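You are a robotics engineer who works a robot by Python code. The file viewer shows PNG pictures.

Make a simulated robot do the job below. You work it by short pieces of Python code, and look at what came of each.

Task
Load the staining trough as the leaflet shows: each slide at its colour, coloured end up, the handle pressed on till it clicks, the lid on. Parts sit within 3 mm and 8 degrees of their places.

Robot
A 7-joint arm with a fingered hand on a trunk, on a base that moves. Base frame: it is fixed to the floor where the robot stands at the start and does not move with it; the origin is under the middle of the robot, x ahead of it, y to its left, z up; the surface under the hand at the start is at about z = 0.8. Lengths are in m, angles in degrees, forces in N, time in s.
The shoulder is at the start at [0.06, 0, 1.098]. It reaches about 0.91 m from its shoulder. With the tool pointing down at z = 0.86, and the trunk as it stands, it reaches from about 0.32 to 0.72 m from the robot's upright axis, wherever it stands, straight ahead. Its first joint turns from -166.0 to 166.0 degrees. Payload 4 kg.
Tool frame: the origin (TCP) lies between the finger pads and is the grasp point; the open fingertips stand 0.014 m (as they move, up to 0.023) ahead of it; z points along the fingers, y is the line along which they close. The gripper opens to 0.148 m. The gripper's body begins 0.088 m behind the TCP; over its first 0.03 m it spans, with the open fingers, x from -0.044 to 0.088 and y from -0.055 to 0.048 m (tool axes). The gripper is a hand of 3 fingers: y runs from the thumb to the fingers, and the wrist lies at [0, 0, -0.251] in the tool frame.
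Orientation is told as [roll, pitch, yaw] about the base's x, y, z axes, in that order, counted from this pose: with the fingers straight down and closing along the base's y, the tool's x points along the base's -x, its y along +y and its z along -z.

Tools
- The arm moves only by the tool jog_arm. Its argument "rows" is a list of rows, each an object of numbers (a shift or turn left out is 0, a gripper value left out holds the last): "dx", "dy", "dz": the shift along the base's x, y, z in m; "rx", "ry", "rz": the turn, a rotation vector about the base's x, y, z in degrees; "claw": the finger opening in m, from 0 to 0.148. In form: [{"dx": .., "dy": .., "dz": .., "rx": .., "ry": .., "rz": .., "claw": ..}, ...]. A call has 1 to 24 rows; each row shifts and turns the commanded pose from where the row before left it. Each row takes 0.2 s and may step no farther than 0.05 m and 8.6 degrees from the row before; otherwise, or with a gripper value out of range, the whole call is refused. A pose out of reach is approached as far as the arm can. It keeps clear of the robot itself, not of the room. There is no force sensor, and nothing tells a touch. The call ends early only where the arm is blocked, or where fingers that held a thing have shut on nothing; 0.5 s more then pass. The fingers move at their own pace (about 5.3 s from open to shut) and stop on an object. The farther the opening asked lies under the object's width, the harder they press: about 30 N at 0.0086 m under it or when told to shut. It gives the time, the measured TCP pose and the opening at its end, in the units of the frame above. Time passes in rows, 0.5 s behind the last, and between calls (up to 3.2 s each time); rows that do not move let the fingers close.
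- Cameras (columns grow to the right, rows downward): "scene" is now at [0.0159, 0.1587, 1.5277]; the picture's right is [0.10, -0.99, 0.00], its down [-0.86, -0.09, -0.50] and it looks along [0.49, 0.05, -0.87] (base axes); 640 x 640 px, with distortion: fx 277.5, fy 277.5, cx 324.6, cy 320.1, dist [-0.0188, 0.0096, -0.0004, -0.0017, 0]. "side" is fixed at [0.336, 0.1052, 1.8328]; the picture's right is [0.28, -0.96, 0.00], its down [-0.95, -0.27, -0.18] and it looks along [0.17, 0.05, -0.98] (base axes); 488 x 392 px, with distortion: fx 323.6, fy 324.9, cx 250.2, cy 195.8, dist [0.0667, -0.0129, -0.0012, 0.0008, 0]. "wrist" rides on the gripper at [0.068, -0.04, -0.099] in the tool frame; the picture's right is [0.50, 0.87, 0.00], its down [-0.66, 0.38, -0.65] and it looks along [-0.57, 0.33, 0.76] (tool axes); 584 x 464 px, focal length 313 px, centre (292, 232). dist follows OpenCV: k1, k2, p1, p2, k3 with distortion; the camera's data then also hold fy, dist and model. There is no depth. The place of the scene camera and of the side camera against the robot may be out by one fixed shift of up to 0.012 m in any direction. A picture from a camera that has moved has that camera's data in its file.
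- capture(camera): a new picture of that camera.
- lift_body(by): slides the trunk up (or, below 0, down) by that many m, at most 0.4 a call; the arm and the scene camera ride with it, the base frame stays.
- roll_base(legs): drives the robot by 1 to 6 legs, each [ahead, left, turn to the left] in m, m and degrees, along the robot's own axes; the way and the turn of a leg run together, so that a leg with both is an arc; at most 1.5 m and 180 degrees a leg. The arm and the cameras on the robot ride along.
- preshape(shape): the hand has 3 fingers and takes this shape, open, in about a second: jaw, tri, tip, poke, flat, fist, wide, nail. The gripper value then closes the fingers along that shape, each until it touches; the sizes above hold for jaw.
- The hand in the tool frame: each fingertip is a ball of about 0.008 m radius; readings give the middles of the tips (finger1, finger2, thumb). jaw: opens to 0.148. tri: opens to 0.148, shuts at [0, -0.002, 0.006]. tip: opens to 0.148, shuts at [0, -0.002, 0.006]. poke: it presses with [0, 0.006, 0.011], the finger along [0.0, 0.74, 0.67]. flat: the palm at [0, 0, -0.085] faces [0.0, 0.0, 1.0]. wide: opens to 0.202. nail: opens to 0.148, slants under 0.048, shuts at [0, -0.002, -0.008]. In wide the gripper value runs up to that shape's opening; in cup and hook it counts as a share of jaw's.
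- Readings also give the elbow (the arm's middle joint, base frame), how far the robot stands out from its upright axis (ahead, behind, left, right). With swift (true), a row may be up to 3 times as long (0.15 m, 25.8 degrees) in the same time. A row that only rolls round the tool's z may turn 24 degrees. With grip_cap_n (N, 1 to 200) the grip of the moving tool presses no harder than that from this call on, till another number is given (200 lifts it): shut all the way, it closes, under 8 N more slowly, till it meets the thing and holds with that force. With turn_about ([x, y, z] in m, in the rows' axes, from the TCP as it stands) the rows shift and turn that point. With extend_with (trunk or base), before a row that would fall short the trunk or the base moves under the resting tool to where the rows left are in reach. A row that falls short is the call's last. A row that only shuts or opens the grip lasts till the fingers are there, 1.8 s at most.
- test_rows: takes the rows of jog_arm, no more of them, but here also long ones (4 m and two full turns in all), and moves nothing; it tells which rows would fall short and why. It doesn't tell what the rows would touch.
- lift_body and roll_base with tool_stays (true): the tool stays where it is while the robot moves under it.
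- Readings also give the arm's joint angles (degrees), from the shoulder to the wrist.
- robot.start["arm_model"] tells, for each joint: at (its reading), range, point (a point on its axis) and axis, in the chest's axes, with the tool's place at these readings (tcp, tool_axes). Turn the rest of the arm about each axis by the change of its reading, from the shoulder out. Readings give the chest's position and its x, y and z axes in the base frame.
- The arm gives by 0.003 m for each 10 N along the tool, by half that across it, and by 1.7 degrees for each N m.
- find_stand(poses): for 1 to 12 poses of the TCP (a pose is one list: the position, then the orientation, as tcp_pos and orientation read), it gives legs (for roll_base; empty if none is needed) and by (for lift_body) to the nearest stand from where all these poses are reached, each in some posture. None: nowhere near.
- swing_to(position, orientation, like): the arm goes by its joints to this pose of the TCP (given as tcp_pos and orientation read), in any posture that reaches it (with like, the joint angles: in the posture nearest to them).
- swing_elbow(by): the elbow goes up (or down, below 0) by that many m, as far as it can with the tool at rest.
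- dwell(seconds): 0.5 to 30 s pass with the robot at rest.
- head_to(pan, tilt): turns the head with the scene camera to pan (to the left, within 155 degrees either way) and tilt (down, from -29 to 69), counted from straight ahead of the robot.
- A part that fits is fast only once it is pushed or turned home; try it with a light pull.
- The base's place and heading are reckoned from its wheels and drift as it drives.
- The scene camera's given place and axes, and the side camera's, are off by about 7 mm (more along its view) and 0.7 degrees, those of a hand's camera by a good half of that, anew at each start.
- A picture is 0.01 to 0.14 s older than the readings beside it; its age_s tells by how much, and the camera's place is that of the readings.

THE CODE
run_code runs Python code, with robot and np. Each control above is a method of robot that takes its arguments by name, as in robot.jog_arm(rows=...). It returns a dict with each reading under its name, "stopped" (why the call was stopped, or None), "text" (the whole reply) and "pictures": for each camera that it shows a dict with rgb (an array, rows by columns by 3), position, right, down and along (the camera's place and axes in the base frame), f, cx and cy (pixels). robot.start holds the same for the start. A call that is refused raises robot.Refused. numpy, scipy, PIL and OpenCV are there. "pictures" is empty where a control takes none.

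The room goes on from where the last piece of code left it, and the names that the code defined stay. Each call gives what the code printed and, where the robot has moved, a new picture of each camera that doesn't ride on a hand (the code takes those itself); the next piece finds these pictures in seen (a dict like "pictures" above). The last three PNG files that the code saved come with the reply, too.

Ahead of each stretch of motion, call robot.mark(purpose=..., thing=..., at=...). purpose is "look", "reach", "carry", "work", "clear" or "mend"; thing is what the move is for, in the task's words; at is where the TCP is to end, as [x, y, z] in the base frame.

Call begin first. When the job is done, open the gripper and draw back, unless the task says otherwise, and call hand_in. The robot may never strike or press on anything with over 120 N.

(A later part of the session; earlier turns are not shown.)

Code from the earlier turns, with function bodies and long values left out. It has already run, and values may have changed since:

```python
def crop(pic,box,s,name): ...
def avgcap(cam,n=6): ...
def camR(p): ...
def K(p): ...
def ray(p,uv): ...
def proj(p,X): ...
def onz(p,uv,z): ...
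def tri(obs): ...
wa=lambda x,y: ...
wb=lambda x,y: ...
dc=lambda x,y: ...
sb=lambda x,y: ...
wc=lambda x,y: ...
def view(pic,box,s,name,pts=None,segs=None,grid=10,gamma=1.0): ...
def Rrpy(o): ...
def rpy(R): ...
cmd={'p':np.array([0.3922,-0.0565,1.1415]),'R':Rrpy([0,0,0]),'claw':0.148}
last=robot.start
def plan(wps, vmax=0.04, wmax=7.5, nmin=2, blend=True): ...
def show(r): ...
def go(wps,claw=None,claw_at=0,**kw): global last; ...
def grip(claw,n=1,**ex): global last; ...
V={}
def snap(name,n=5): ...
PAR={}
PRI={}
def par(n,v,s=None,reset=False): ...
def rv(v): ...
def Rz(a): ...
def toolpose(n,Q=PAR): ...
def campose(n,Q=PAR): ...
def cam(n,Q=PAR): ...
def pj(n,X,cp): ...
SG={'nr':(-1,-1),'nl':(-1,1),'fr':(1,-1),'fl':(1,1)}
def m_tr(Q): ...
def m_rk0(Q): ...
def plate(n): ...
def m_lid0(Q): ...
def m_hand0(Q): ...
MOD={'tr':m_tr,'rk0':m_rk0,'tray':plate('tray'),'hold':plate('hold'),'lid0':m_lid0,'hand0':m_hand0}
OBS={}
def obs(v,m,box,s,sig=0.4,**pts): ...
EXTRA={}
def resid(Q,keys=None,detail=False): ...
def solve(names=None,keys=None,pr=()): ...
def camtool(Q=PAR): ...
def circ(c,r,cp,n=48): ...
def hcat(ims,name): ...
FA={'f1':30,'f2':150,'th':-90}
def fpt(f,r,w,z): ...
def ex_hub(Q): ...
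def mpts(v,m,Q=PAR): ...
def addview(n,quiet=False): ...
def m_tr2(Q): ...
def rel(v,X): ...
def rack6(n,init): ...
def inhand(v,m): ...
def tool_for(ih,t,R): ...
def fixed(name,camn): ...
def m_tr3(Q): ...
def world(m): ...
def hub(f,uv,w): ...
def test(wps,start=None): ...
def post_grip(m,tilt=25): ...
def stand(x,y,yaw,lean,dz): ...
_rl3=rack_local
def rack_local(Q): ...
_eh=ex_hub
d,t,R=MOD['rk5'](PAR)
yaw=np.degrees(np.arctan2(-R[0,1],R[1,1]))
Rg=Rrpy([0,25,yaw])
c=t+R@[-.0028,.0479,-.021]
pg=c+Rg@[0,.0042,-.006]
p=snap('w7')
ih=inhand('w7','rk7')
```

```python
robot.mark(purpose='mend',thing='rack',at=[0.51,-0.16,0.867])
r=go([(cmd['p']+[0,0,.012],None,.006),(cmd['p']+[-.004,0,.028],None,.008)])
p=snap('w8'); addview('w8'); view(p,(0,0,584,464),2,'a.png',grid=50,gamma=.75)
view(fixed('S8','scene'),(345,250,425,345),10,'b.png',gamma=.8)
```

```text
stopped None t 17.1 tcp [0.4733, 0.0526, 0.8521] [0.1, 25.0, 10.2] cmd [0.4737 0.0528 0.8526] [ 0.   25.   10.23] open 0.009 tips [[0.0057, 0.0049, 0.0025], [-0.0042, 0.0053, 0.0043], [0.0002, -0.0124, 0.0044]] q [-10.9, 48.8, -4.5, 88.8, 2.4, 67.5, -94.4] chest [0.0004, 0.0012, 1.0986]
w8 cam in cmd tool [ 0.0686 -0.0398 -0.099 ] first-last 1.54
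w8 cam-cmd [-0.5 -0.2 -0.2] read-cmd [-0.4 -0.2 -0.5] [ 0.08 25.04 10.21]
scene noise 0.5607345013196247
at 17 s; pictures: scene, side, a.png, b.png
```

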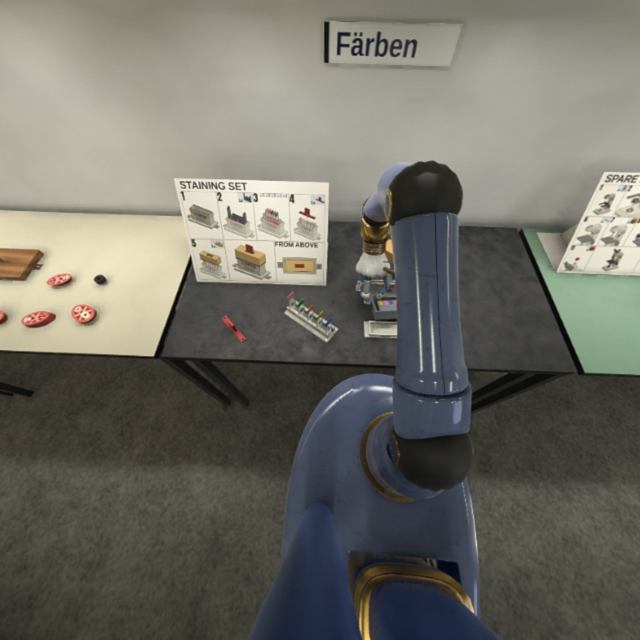

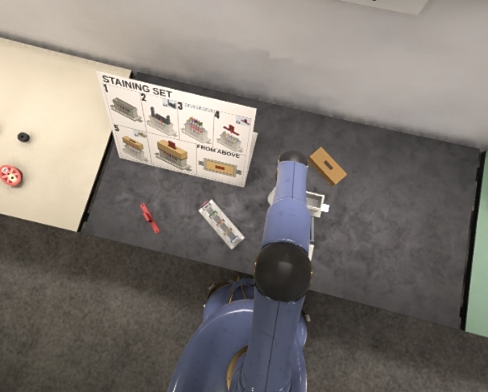

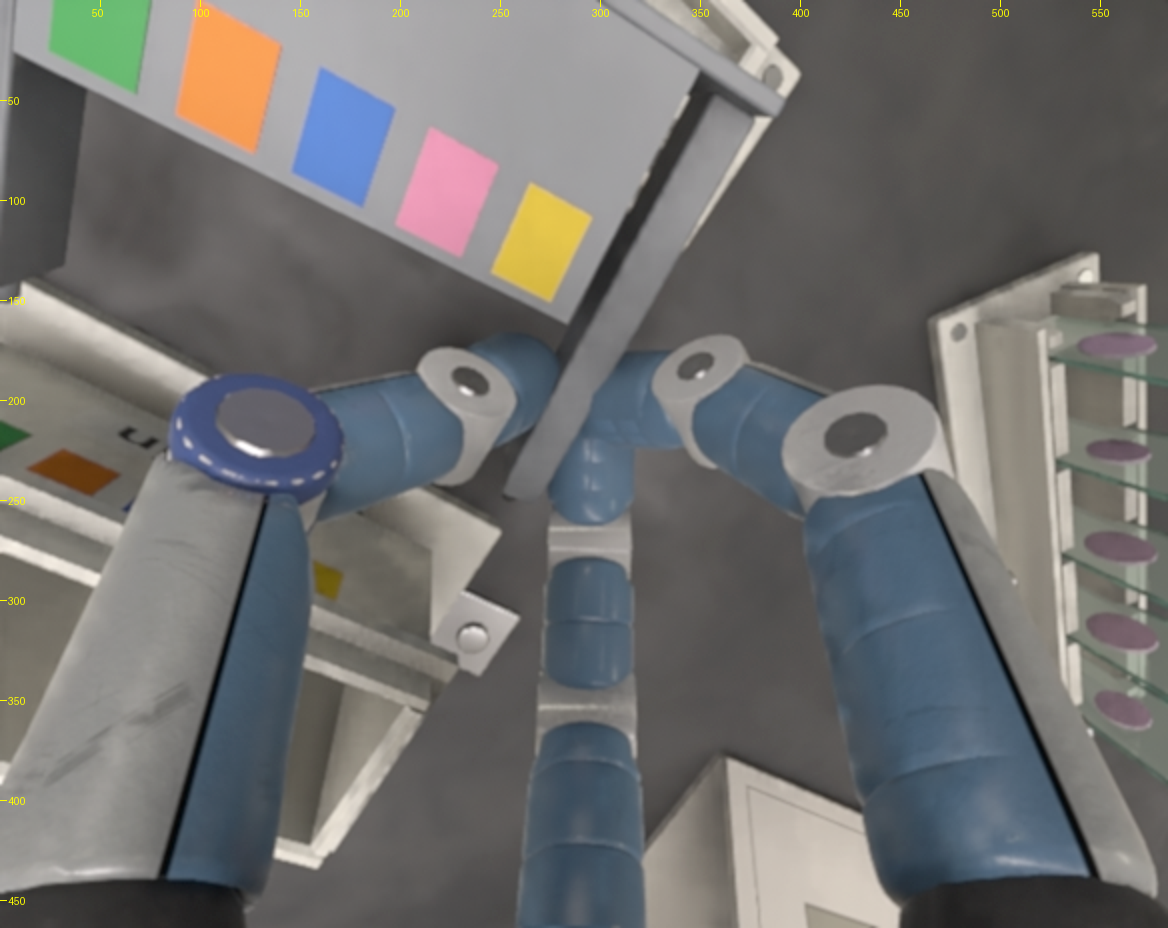

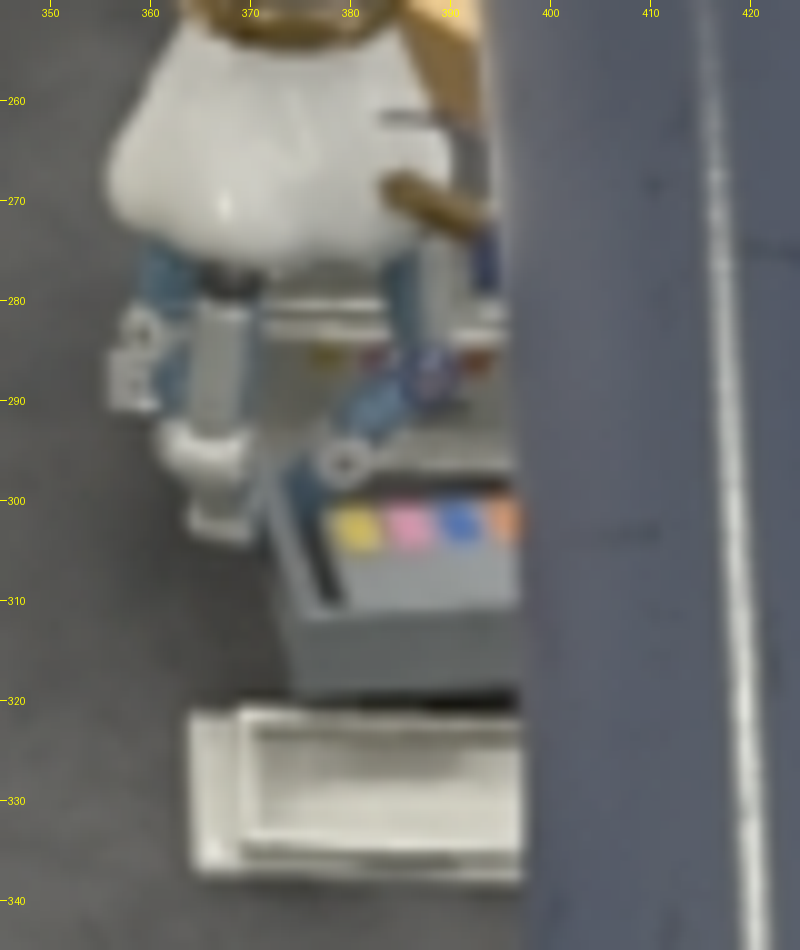

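```python
ih=inhand('w7','rk7')
def stand(x,y,yaw,lean,dz):
    Rr=Rz(yaw)@rv([0,lean,0]); edge=np.array([x,y,.8+dz])+Rz(yaw)@[.0168,0,0]; return tool_for(ih,edge-Rr@[.0168,0,-.081],Rr)
pf,Rf=stand(.52,-.20,0,8,0); print(pf,rpy(Rf),'cam low',(pf+Rf@[.088,-.055,-.088]),(pf+Rf@[0,0,-.251]))
wps=[([.470,.045,.90],[0,15,9]),([.475,-.03,.925],[0,-20,5]),([.505,-.135,.915],[0,-60,1]),(pf+[0,0,.014],Rf,.015)]
test([w[:2] for w in wps])
robot.mark(purpose='mend',thing='rack',at=list(map(float,pf)))
r=go(wps,vmax=.022,wmax=6.5)
p=snap('w9'); addview('w9'); view(p,(0,0,584,464),2,'a.png',grid=50,gamma=.75)
view(fixed('S9','scene'),(380,240,520,380),7,'b.png',gamma=.8)
```

```text
[ 0.5225 -0.1478  0.8651] [  4.4521 -70.52    -7.379 ] cam low [ 0.4075 -0.1951  0.81  ] [ 0.2861 -0.1369  0.9486]
every row is in reach
fingertips at the last pose, as now bent (base frame): [[0.523, -0.143, 0.872], [0.527, -0.143, 0.881], [0.526, -0.161, 0.877]]
stopped None t 21.1 tcp [0.524, -0.1485, 0.8778] [4.5, -70.4, -7.6] cmd [ 0.5225 -0.1478  0.8791] [  4.45 -70.52  -7.38] open 0.0091 tips [[0.0057, 0.0049, 0.0025], [-0.0042, 0.0053, 0.0043], [-0.0003, -0.0117, 0.0051]] q [77.2, 66.7, 43.9, 139.3, -26.0, -58.2, -134.5] chest [-0.0001, -0.0005, 1.0977]
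w9 cam in cmd tool [ 0.0696 -0.0397 -0.0991] first-last 2.11
w9 cam-cmd [-0.2 -0.2 -1.5] read-cmd [ 1.5 -0.7 -1.3] [  4.51 -70.43  -7.49]
scene noise 0.5602032819831997
at 21 s; pictures: scene, side, a.png, b.png
```

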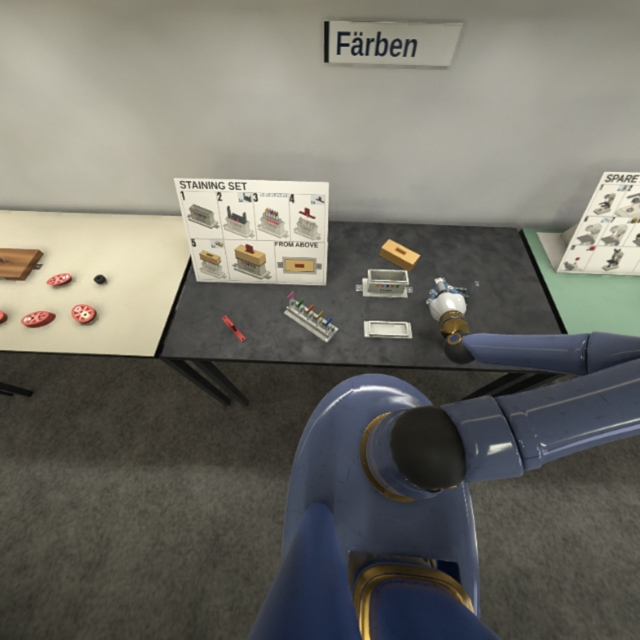

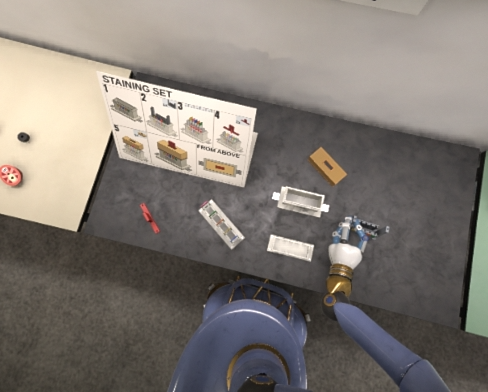

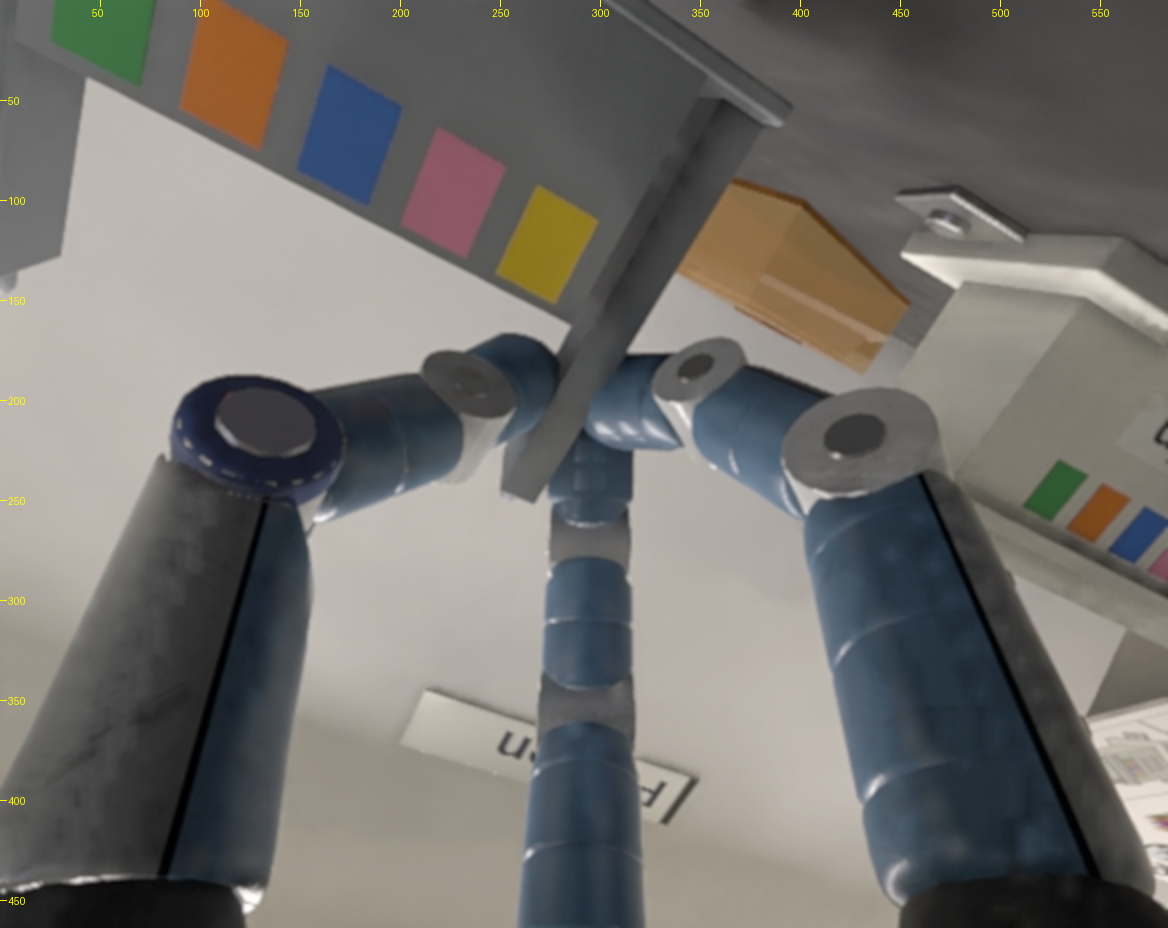

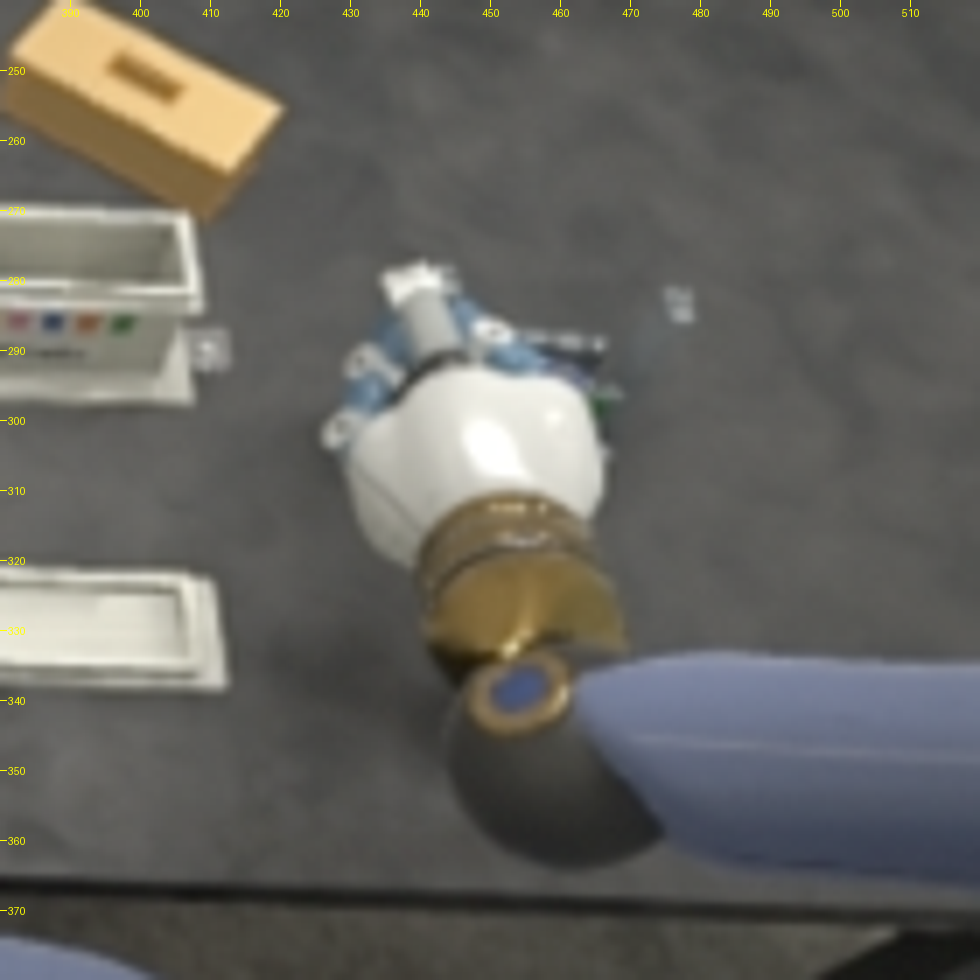

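```python
pt,Rt=toolpose('w9'); t9=pt+Rt@ih[0]
rack6('rk9',list(t9)+[0,8,0])
obs('w9','rk9',(0,0),2,0.6,c1=(234,73),c2=(349.5,135),c3=(453,192.5),c4=(547,245),wonl=(572,325),bnl=(793,107),fnl=(783,124),ponl=(534,503),pinl_=(503,490,1))
obs('w9','tr',(0,0),2,0.6,c0=(1055,490),c1=(1099,514),c2=(1138,534),wnr=(1084,297),wfr=(963,282),bfr=(901,254),sr=(945,229,1.5))
obs('w9','lid0',(0,0),2,0.8,bnr=(804,200),bnl=(910,302),nl=(864,373))
obs('w8','tr',(0,0),2,0.6,bnl=(502,532),sl=(473,638),bnr=(22,281),ofl=(318,868),onl=(425,710,1),lnl=(459,672,1))
obs('w8','hold',(0,0),2,0.6,sfr=(958,331),nr=(1098,253))
solve(pr=['mount','tr','tr_rim','tr_base','tr_floor','lid_d','tray_d','rk0','rk_h','rk9','w9']); _=resid(PAR,keys=[k for k in OBS if k[0] in('w9','w8')],detail=True)
print({k:v for k,v in world('rk9').items() if k[0]=='b'})
print(last['elbow'])
```

```text
mount [-0.0023  0.003   0.0024 -0.2874 -0.0717  0.2339] +- [0.0005 0.0004 0.0006 0.0768 0.085  0.0888]
tr [0.5527 0.0005 2.9036] +- [0.0005 0.0003 0.1151]
tr_base [0.0354 0.07   0.8076] +- [0.0002 0.0002 0.0006]
tr_rim [0.0212 0.0564 0.0177 0.0531 0.8703] +- [0.0001 0.0001 0.0001 0.0002 0.0006]
rk0 [ 0.4026 -0.007   0.8849  2.8642] +- [0.0005 0.0004 0.0007 0.1129]
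tray_d [0.0259 0.0698 0.8039 0.0201 0.0639 0.805 ] +- [0.0001 0.0002 0.0008 0.0001 0.0002 0.0007]
lid_d [0.0249 0.06   0.8391 0.8002] +- [0.0002 0.0002 0.0008 0.0008]
tr_floor [0.8084] +- [0.0013]
rk_h [-0.0804] +- [0.0003]
w9 [-0.0003 -0.0008 -0.0004  0.0043  0.0022  0.0395] +- [0.0006 0.0006 0.0005 0.0925 0.0906 0.0945]
rk9 [ 0.5305 -0.2016  0.8935  1.3461  9.2645 -0.8046] +- [0.0009 0.0006 0.0007 0.1924 0.5022 0.6521]
cost 573.2 881
w9 rk9 rms 0.33 mean [-0.1  -0.02] worst pinl_ [-1.09 -0.22]
w9 tr rms 1.07 mean [-0.05 -0.5 ] worst sr [ 1.26 -2.92]
w9 lid0 rms 0.41 mean [0.39 0.41] worst nl [0.31 0.54]
w8 tr rms 14.9 mean [-7.31 -3.56] worst bnr [-47.32 -20.23]
w8 hold rms 1.2 mean [-0.34  1.23] worst sfr [-0.53  2.34]
{'bnr': array([ 0.5002, -0.251 ,  0.8157]), 'bnl': array([ 0.5018, -0.1476,  0.8181]), 'bfr': array([ 0.5333, -0.2514,  0.8103]), 'bfl': array([ 0.5349, -0.148 ,  0.8127])}
[0.1563, -0.3075, 1.2077]
at 21 s; pictures: none, as the robot has not moved
```

```python
OBS[('w8','tr')].pop('bnr'); solve(pr=['mount','tr','rk9'])
ih=inhand('w9','rk9'); pf,Rf=stand(.52,-.20,-.5,8.5,.0003); off=cmd['p']-toolpose('w9')[0]; print(pf,off,pf+Rf@[.088,-.055,-.088])
robot.mark(purpose='mend',thing='rack',at=list(map(float,pf)))
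r=go([(pf+off,Rf)],vmax=.005)
r=grip(.032)
p=snap('w10'); addview('w10'); view(p,(0,0,584,464),2,'a.png',grid=50,gamma=.75)
view(fixed('D10','side'),(320,200,400,280),10,'b.png',gamma=.7)
```

```text
mount [-0.0028  0.003   0.0025 -0.3066  0.0066  0.1883] +- [0.0005 0.0004 0.0006 0.0758 0.0811 0.0877]
tr [0.5528 0.0005 2.9666] +- [0.0005 0.0003 0.1119]
rk9 [ 0.5308 -0.2013  0.894   1.291   9.2384 -0.7706] +- [0.0009 0.0006 0.0006 0.1916 0.5022 0.6516]
cost 319.4 879
[ 0.524  -0.148   0.8657] [-0.0002  0.0009  0.0009] [ 0.4098 -0.1972  0.8104]
stopped None t 22.2 tcp [0.523, -0.1473, 0.8657] [1.2, -71.2, -3.8] cmd [ 0.5238 -0.147   0.8667] [  0.85 -71.27  -3.62] open 0.0091 tips [[0.0057, 0.0049, 0.0025], [-0.0042, 0.0053, 0.0043], [-0.0003, -0.0117, 0.0051]] q [76.1, 69.1, 41.9, 138.1, -28.4, -59.9, -135.6] chest [-0.0001, -0.0005, 1.0977]
stopped None t 23.6 tcp [0.523, -0.1473, 0.8659] [1.2, -71.2, -3.7] cmd [ 0.5238 -0.147   0.8667] [  0.85 -71.27  -3.62] open 0.0331 tips [[0.0205, 0.0121, 0.0047], [-0.0203, 0.011, 0.0053], [0.0003, -0.024, 0.0056]] q [76.1, 69.1, 41.9, 138.1, -28.4, -59.9, -135.6] chest [-0.0002, -0.0006, 1.0977]
w10 cam in cmd tool [ 0.0687 -0.0392 -0.0983] first-last 1.06
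w10 cam-cmd [ 0.9  0.4 -0.8] read-cmd [-0.8 -0.3 -0.8] [  1.12 -71.19  -3.75]
side noise 0.5828405127486995
at 24 s; pictures: scene, side, a.png, b.png
```

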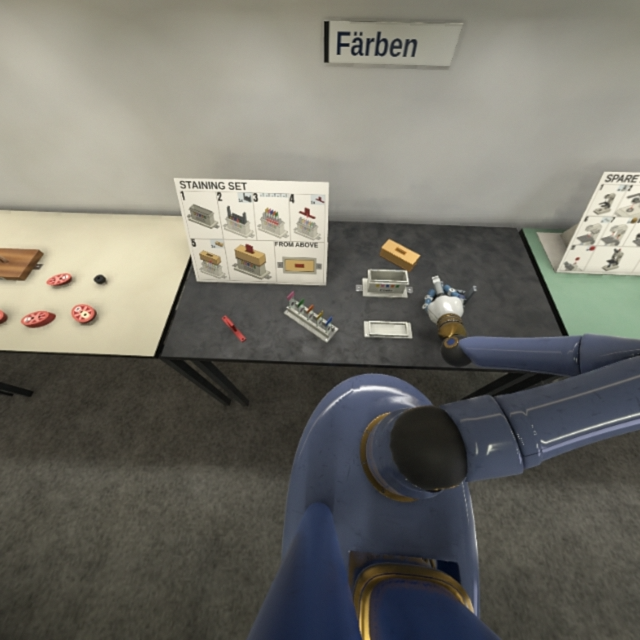

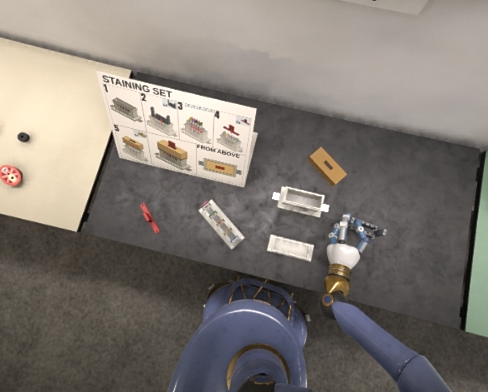

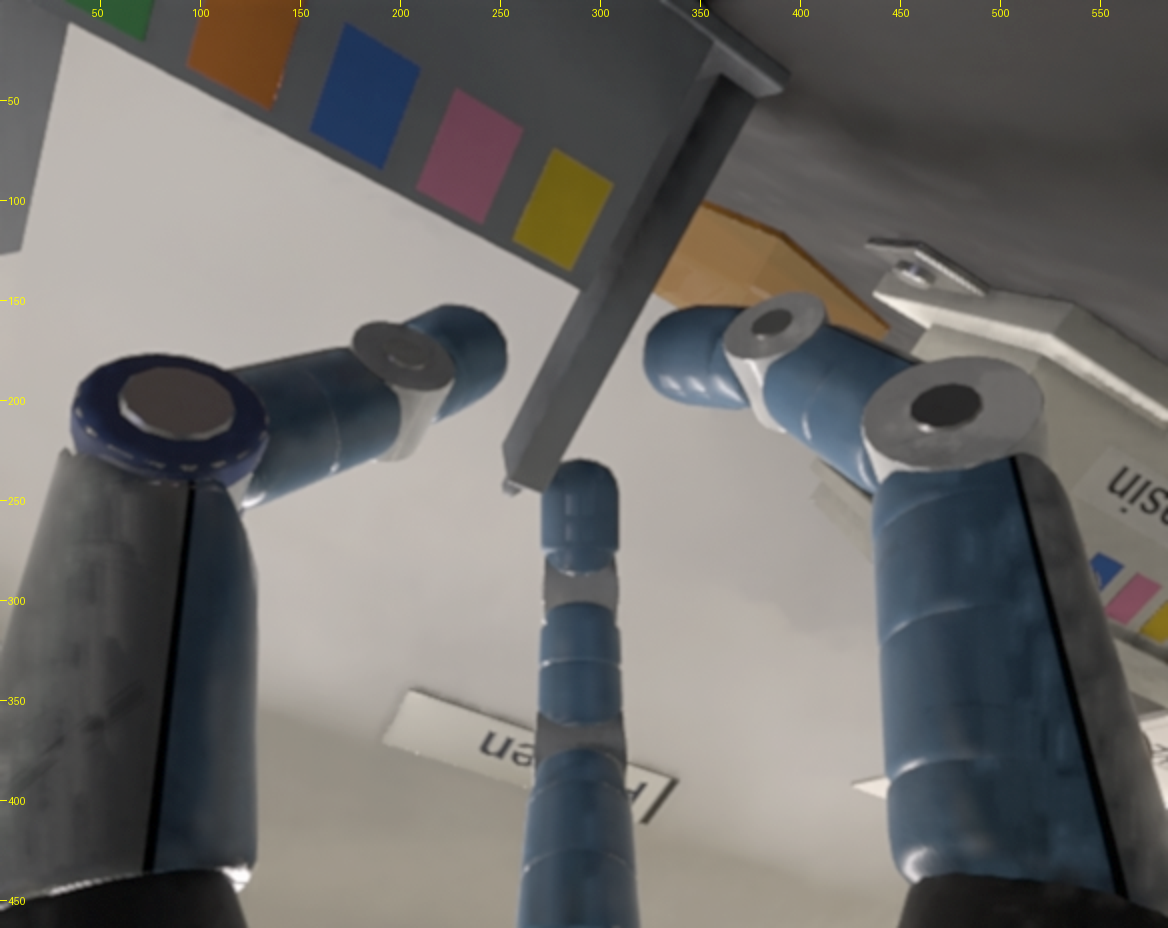

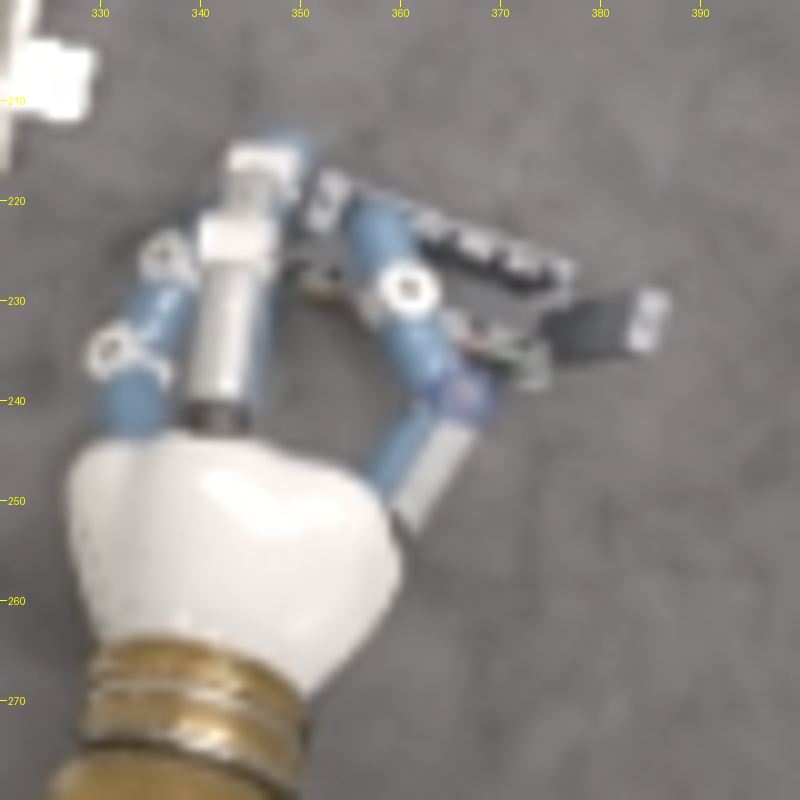

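```python
rack6('rk10',[.52,-.2,.881,0,0,-.5]); PRI['rk10']=(PAR['rk10'].copy(),np.array([.02,.02,.002,.05,.05,10]))
obs('w10','rk10',(0,0),2,0.6,c2=(365,96),c3=(469.5,156),c4=(563,209.5),wonl=(580,290),bnl=(791,76),fnl=(780,94),pinl_=(511,478,1),pifl=(502,443,1),pifr=(21,250))
obs('w10','tr',(0,0),2,0.7,c3=(1133,597),bfr=(873,294),wfr=(932,326))
obs('D10','rk10',(320,200),10,0.4,PINl=(329,202),PINr=(650,320))
solve(names=['w10','rk10'],keys=[k for k in OBS if k[0] in('w10','D10')],pr='all')
ih=inhand('w10','rk10'); print([ (ih[1].T@(np.array(q)-ih[0])).round(4) for q in last['fingertips']])
t=PAR['rk10']; Rg=Rrpy([0,0,t[5]]); pg=t[:3]+Rz(t[5])@[0,.0479+.0038,-.0017]; print(pg)
test([(pg,Rg)])
robot.mark(purpose='mend',thing='rack',at=list(map(float,pg)))
r=go([(pg,Rg)],wmax=7)
p=snap('w11'); addview('w11'); view(p,(0,0,584,464),2,'a.png',grid=50,gamma=.75,pts=list(mpts('w11','rk10').values()))
```

```text
w10 [-0.0005 -0.0001 -0.0002 -0.0714 -0.0145 -0.0443] +- [0.0004 0.0004 0.0003 0.0777 0.0939 0.0954]
rk10 [ 0.5251 -0.2003  0.8808  0.0259  0.0082 -4.5231] +- [0.0005 0.0004 0.0003 0.0496 0.0497 0.2439]
cost 26.8 40
[array([-0.0085,  0.065 , -0.0356]), array([0.0052, 0.0641, 0.0028]), array([-0.    ,  0.029 , -0.0169])]
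[ 0.5292 -0.1488  0.8791]
every row is in reach
fingertips at the last pose, as now bent (base frame): [[0.509, -0.135, 0.874], [0.549, -0.138, 0.873], [0.527, -0.173, 0.873]]
stopped None t 26.5 tcp [0.5281, -0.1486, 0.8781] [0.1, 0.2, -4.4] cmd [ 0.5292 -0.1488  0.8791] [ 0.    0.   -4.52] open 0.0332 tips [[0.0205, 0.0121, 0.0047], [-0.0208, 0.012, 0.0058], [0.0003, -0.024, 0.0056]] q [4.7, 40.4, -17.6, 96.9, 15.9, 45.4, -115.2] chest [-0.0001, 0.0, 1.0973]
w11 cam in cmd tool [ 0.069  -0.04   -0.0965] first-last 9.39
w11 cam-cmd [-1.1 -0.6 -3.2] read-cmd [-1.1  0.2 -1. ] [ 0.    0.15 -4.49]
at 26 s; pictures: scene, side, a.png
```

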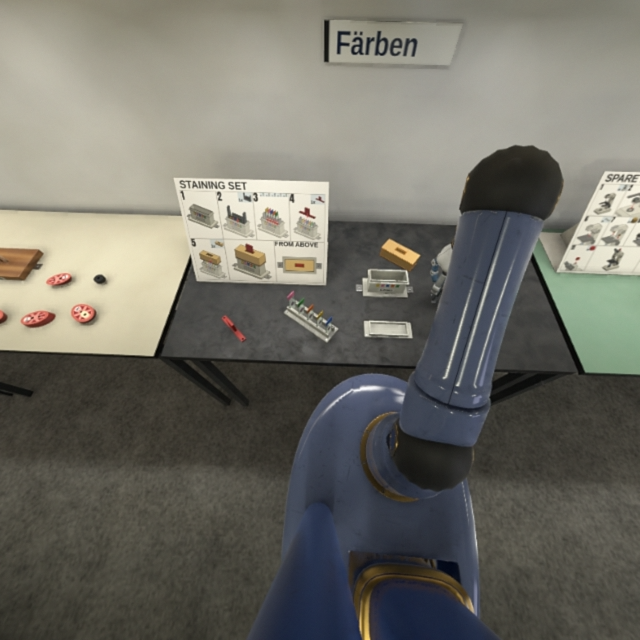

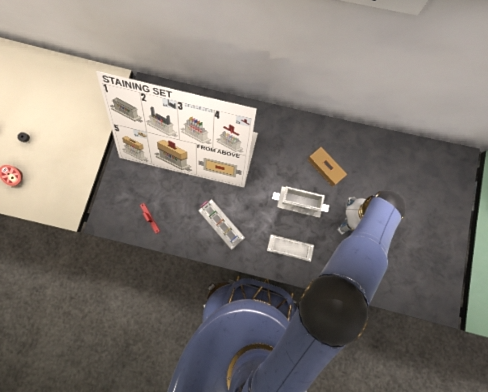

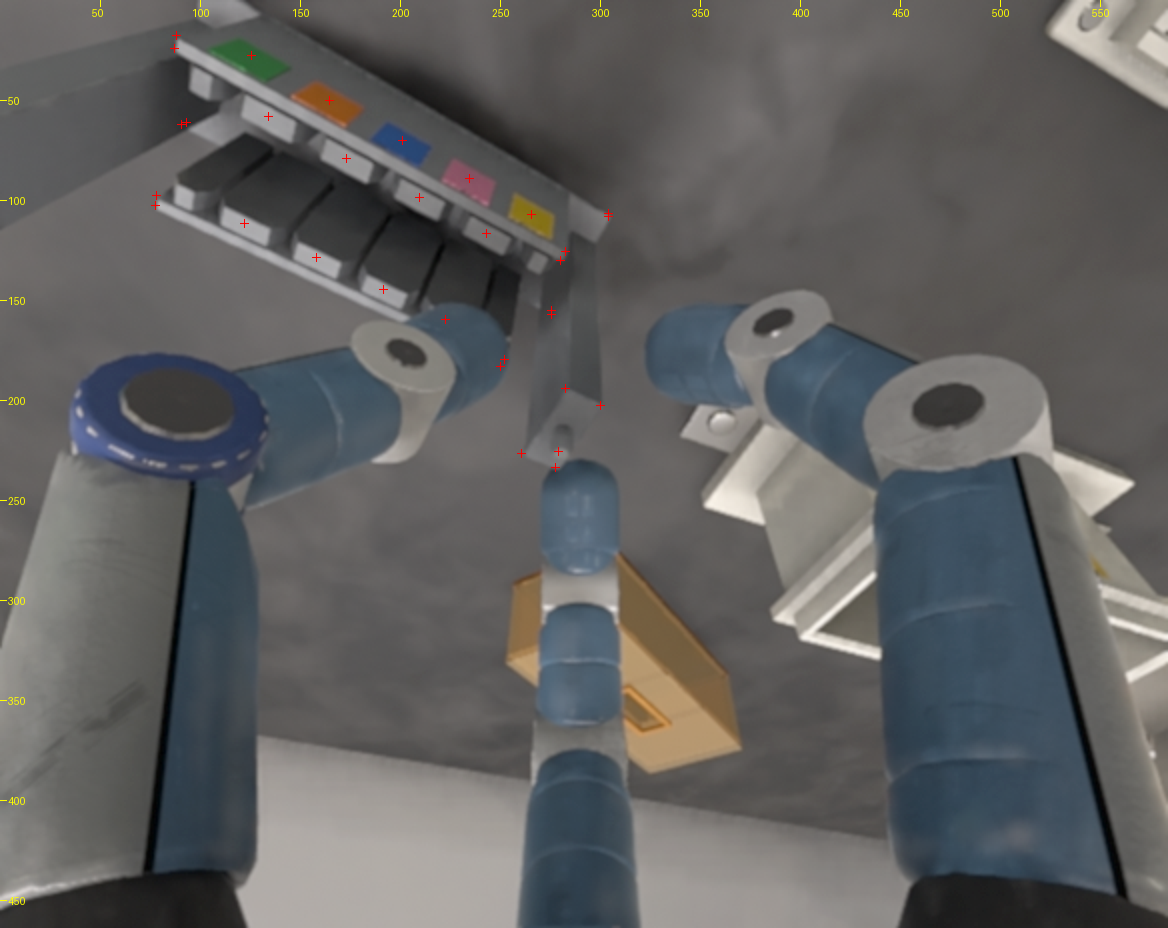

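```python
robot.mark(purpose='reach',thing='rack',at=list(map(float,cmd['p'])))
r=grip(0.0,grip_cap_n=22)
if 0.006<r['opening']<0.013:
    robot.mark(purpose='carry',thing='rack',at=[0.550,0.052,0.887])
    r=go([(cmd['p']+[0,0,.02],None,.01)])
p=snap('w12'); addview('w12'); view(p,(0,0,584,464),2,'a.png',grid=50,gamma=.75)
view(p,(60,0,220,170),7,'b.png',gamma=.7); view(p,(175,50,335,250),7,'c.png',gamma=.7)
```

```text
stopped None t 28.4 tcp [0.5284, -0.1487, 0.8777] [0.0, 0.1, -4.4] cmd [ 0.5292 -0.1488  0.8791] [ 0.    0.   -4.52] open 0.0104 tips [[0.0057, 0.0059, 0.0036], [-0.0051, 0.0055, 0.0043], [-0.0003, -0.0119, 0.005]] q [4.8, 40.3, -17.6, 96.9, 15.9, 45.2, -115.2] chest [-0.0, -0.0001, 1.0973]
stopped None t 29.5 tcp [0.5286, -0.1497, 0.8989] [0.1, 0.1, -4.4] cmd [ 0.5292 -0.1488  0.8991] [ 0.    0.   -4.52] open 0.0092 tips [[0.0057, 0.0059, 0.0036], [-0.0073, 0.0045, 0.0056], [-0.0001, -0.0132, 0.0058]] q [4.5, 38.2, -18.0, 96.5, 15.0, 47.7, -114.5] chest [-0.0, 0.0, 1.0973]
w12 cam in cmd tool [ 0.0695 -0.0393 -0.0983] first-last 0.84
w12 cam-cmd [-1.2  0.1 -1.2] read-cmd [-0.6 -0.9 -0.2] [ 0.01  0.05 -4.48]
at 30 s; pictures: scene, side, a.png, b.png, c.png
```

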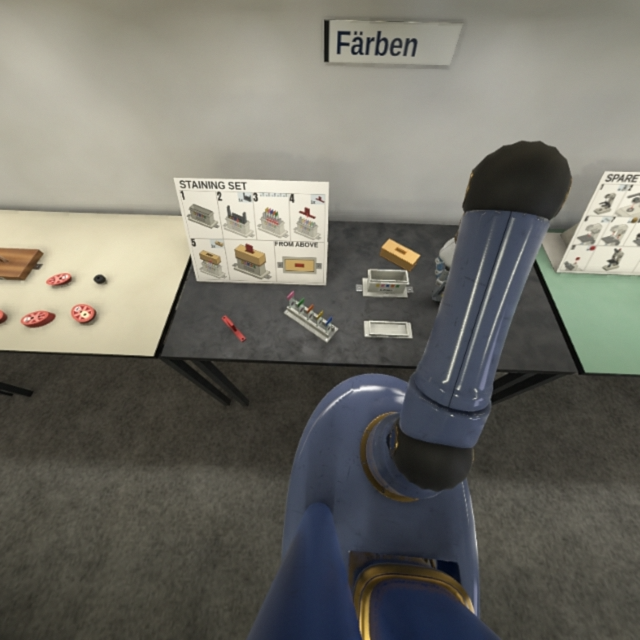

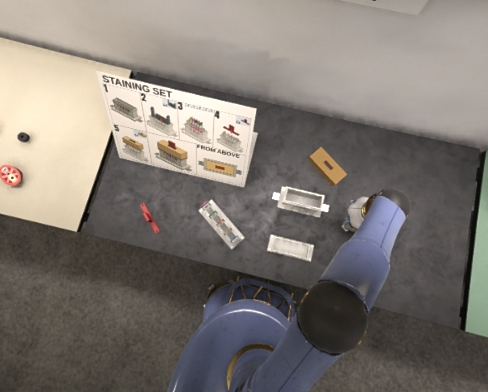

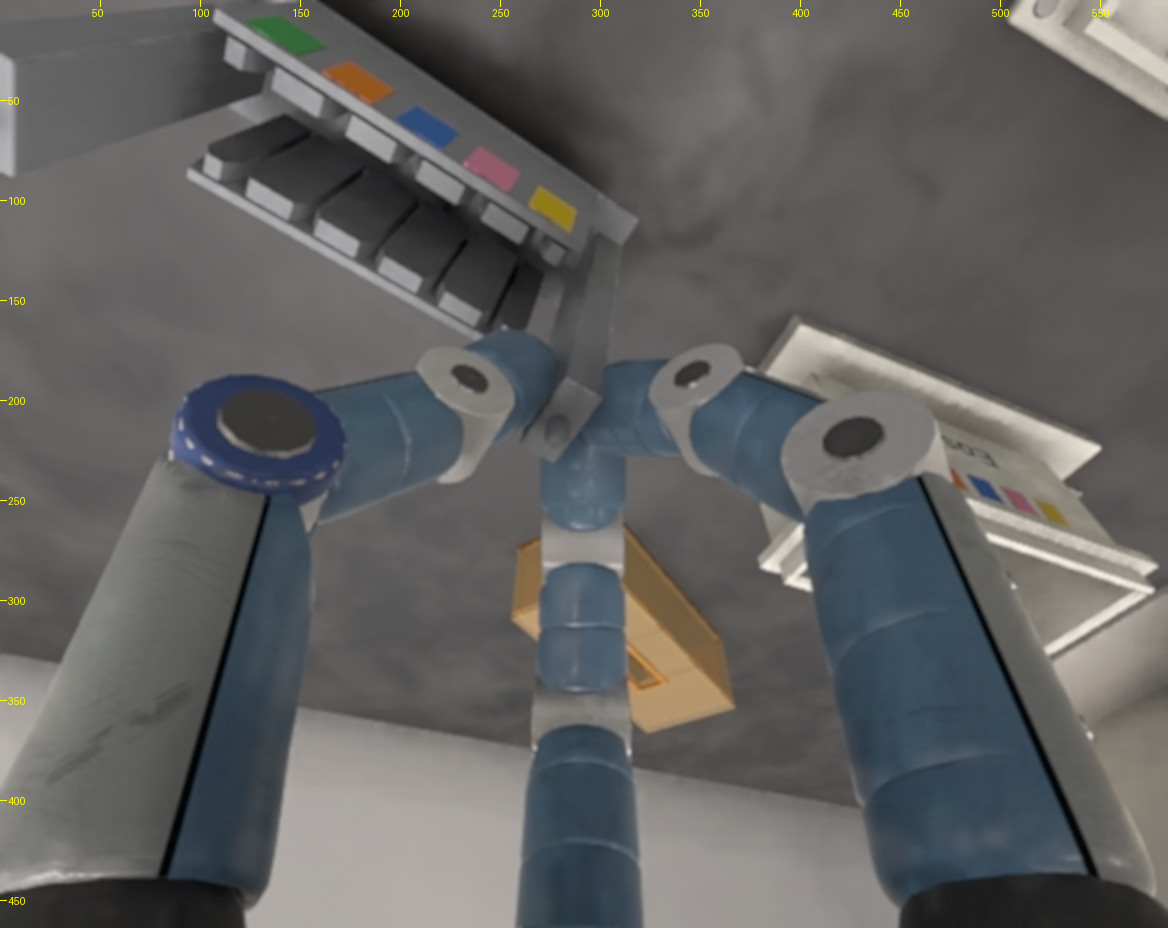

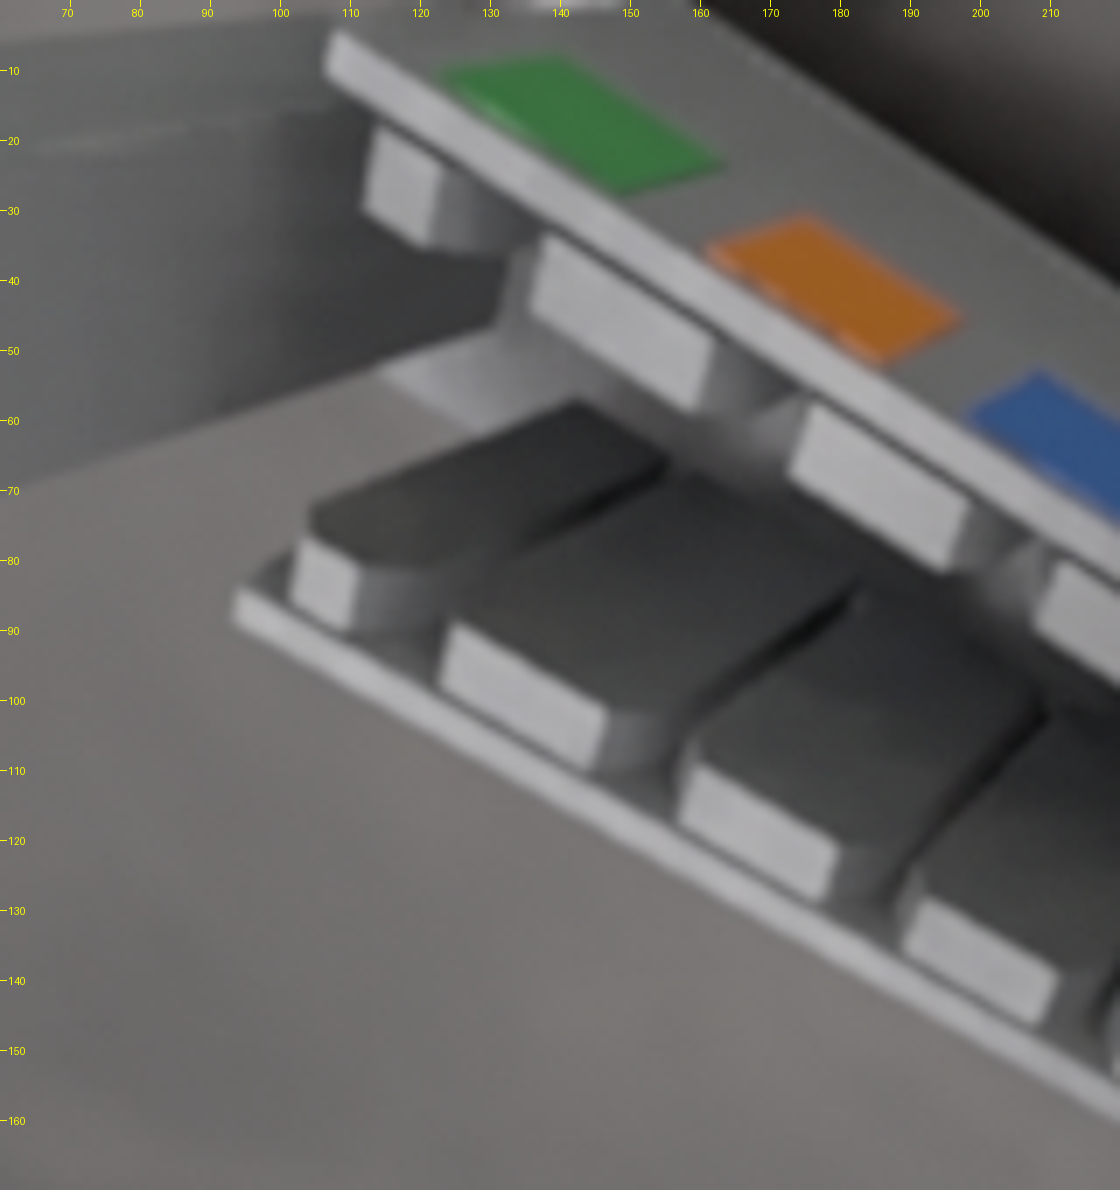

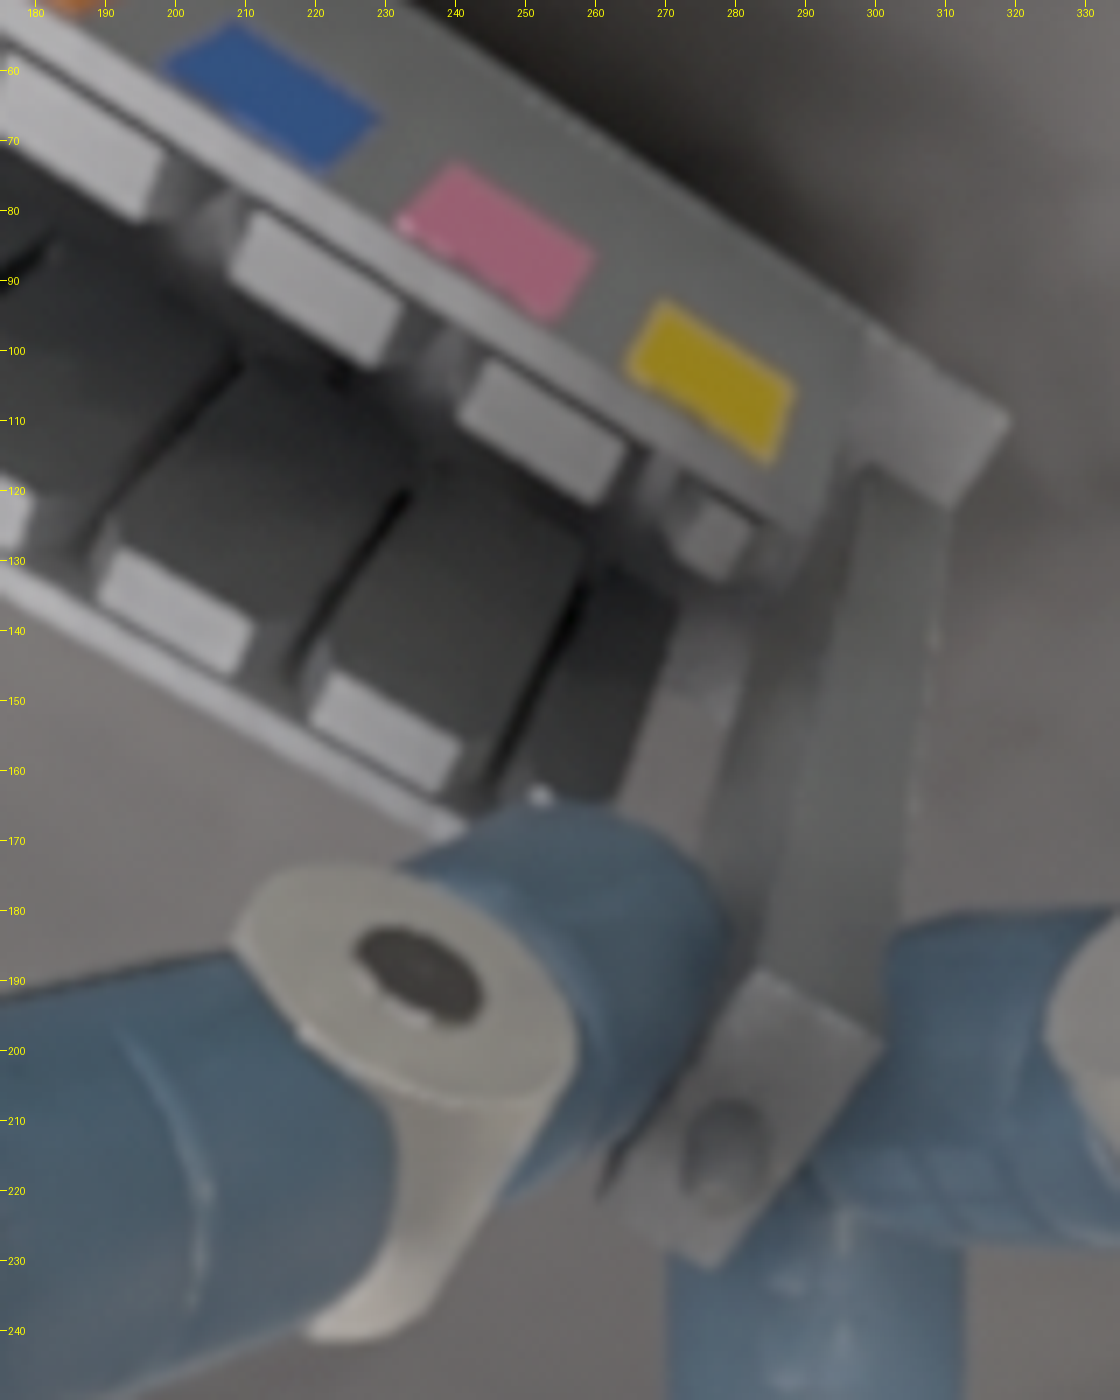

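```python
rack6('rk12',PAR['rk10']+[0,0,.02,0,0,0])
obs('w12','rk12',(60,0),7,0.3,wonr=(335,27),winr=(323,73),wifr=(239,584),wofr=(232,622),tn0=(623,324),tn1=(880,487),tf0=(523,695),tf1=(758,831),c0=(584,124,.6),c1=(835,290,.6))
obs('w12','rk12',(175,50),7,0.3,tn2=(317,290),tn3=(542,431),tf2=(175,612),tf3=(385,732),c2=(271,97,.6),c3=(497,241,.6),c4=(711,382,.6),fnl=(1013,419),pinl_=(760,968),ponl=(886,1045),pofl=(712,1273),pifl=(596,1205,.8))
obs('w12','rk12',(0,0),2,0.7,pinr_=(15,62),pifr=(14.5,177))
obs('w12','tr',(0,0),2,0.7,bnl=(1102,448),bnr=(801,323),c2=(985,488),c3=(1019,501),c4=(1052,513),lnl=(1158,566),onl=(1154,591),lfr=(759,566),ofr=(783,584))
solve(names=['w12','rk12'],keys=[k for k in OBS if k[0] in('w12',)],pr='all')
ih=inhand('w12','rk12'); print([ (ih[1].T@(np.array(q)-ih[0])).round(4) for q in last['fingertips']])
print({k:v for k,v in world('rk12').items() if k[0]=='b'})
T=PAR['tr']; pg,Rg=tool_for(ih,[T[0],T[1],PAR['tr_rim'][4]+.081+.010],Rz(T[2])); print(pg,rpy(Rg))
p2=snap('w12b'); print(np.abs(p2['fl']-V['w12']['fl'])[:170,60:320].mean()); view(p2,(60,0,220,170),7,'b.png',gamma=.7,pts=list(mpts('w12','rk12').values()))
```

```text
w12 [-0.0001  0.0001 -0.0003 -0.0482  0.0036  0.0258] +- [0.0003 0.0004 0.0004 0.0876 0.0953 0.0843]
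rk12 [ 0.5207 -0.2014  0.8987  5.6442  0.577  -5.8628] +- [0.0004 0.0004 0.0005 0.1675 0.1459 0.1258]
cost 34.1 72
[array([-0.0033,  0.0581, -0.0096]), array([ 0.0098,  0.0569, -0.0114]), array([ 0.003 ,  0.0391, -0.0099])]
{'bnr': array([ 0.4988, -0.2429,  0.8138]), 'bnl': array([ 0.5093, -0.1406,  0.824 ]), 'bfr': array([ 0.5321, -0.2463,  0.8135]), 'bfl': array([ 0.5426, -0.144 ,  0.8237])}
[0.5526 0.0533 0.9561] [-5.6939 -0.385   4.3873]
w12b cam in cmd tool [ 0.0695 -0.0393 -0.0983] first-last 3.29
1.1601674208144797
at 30 s; pictures: b.png
```

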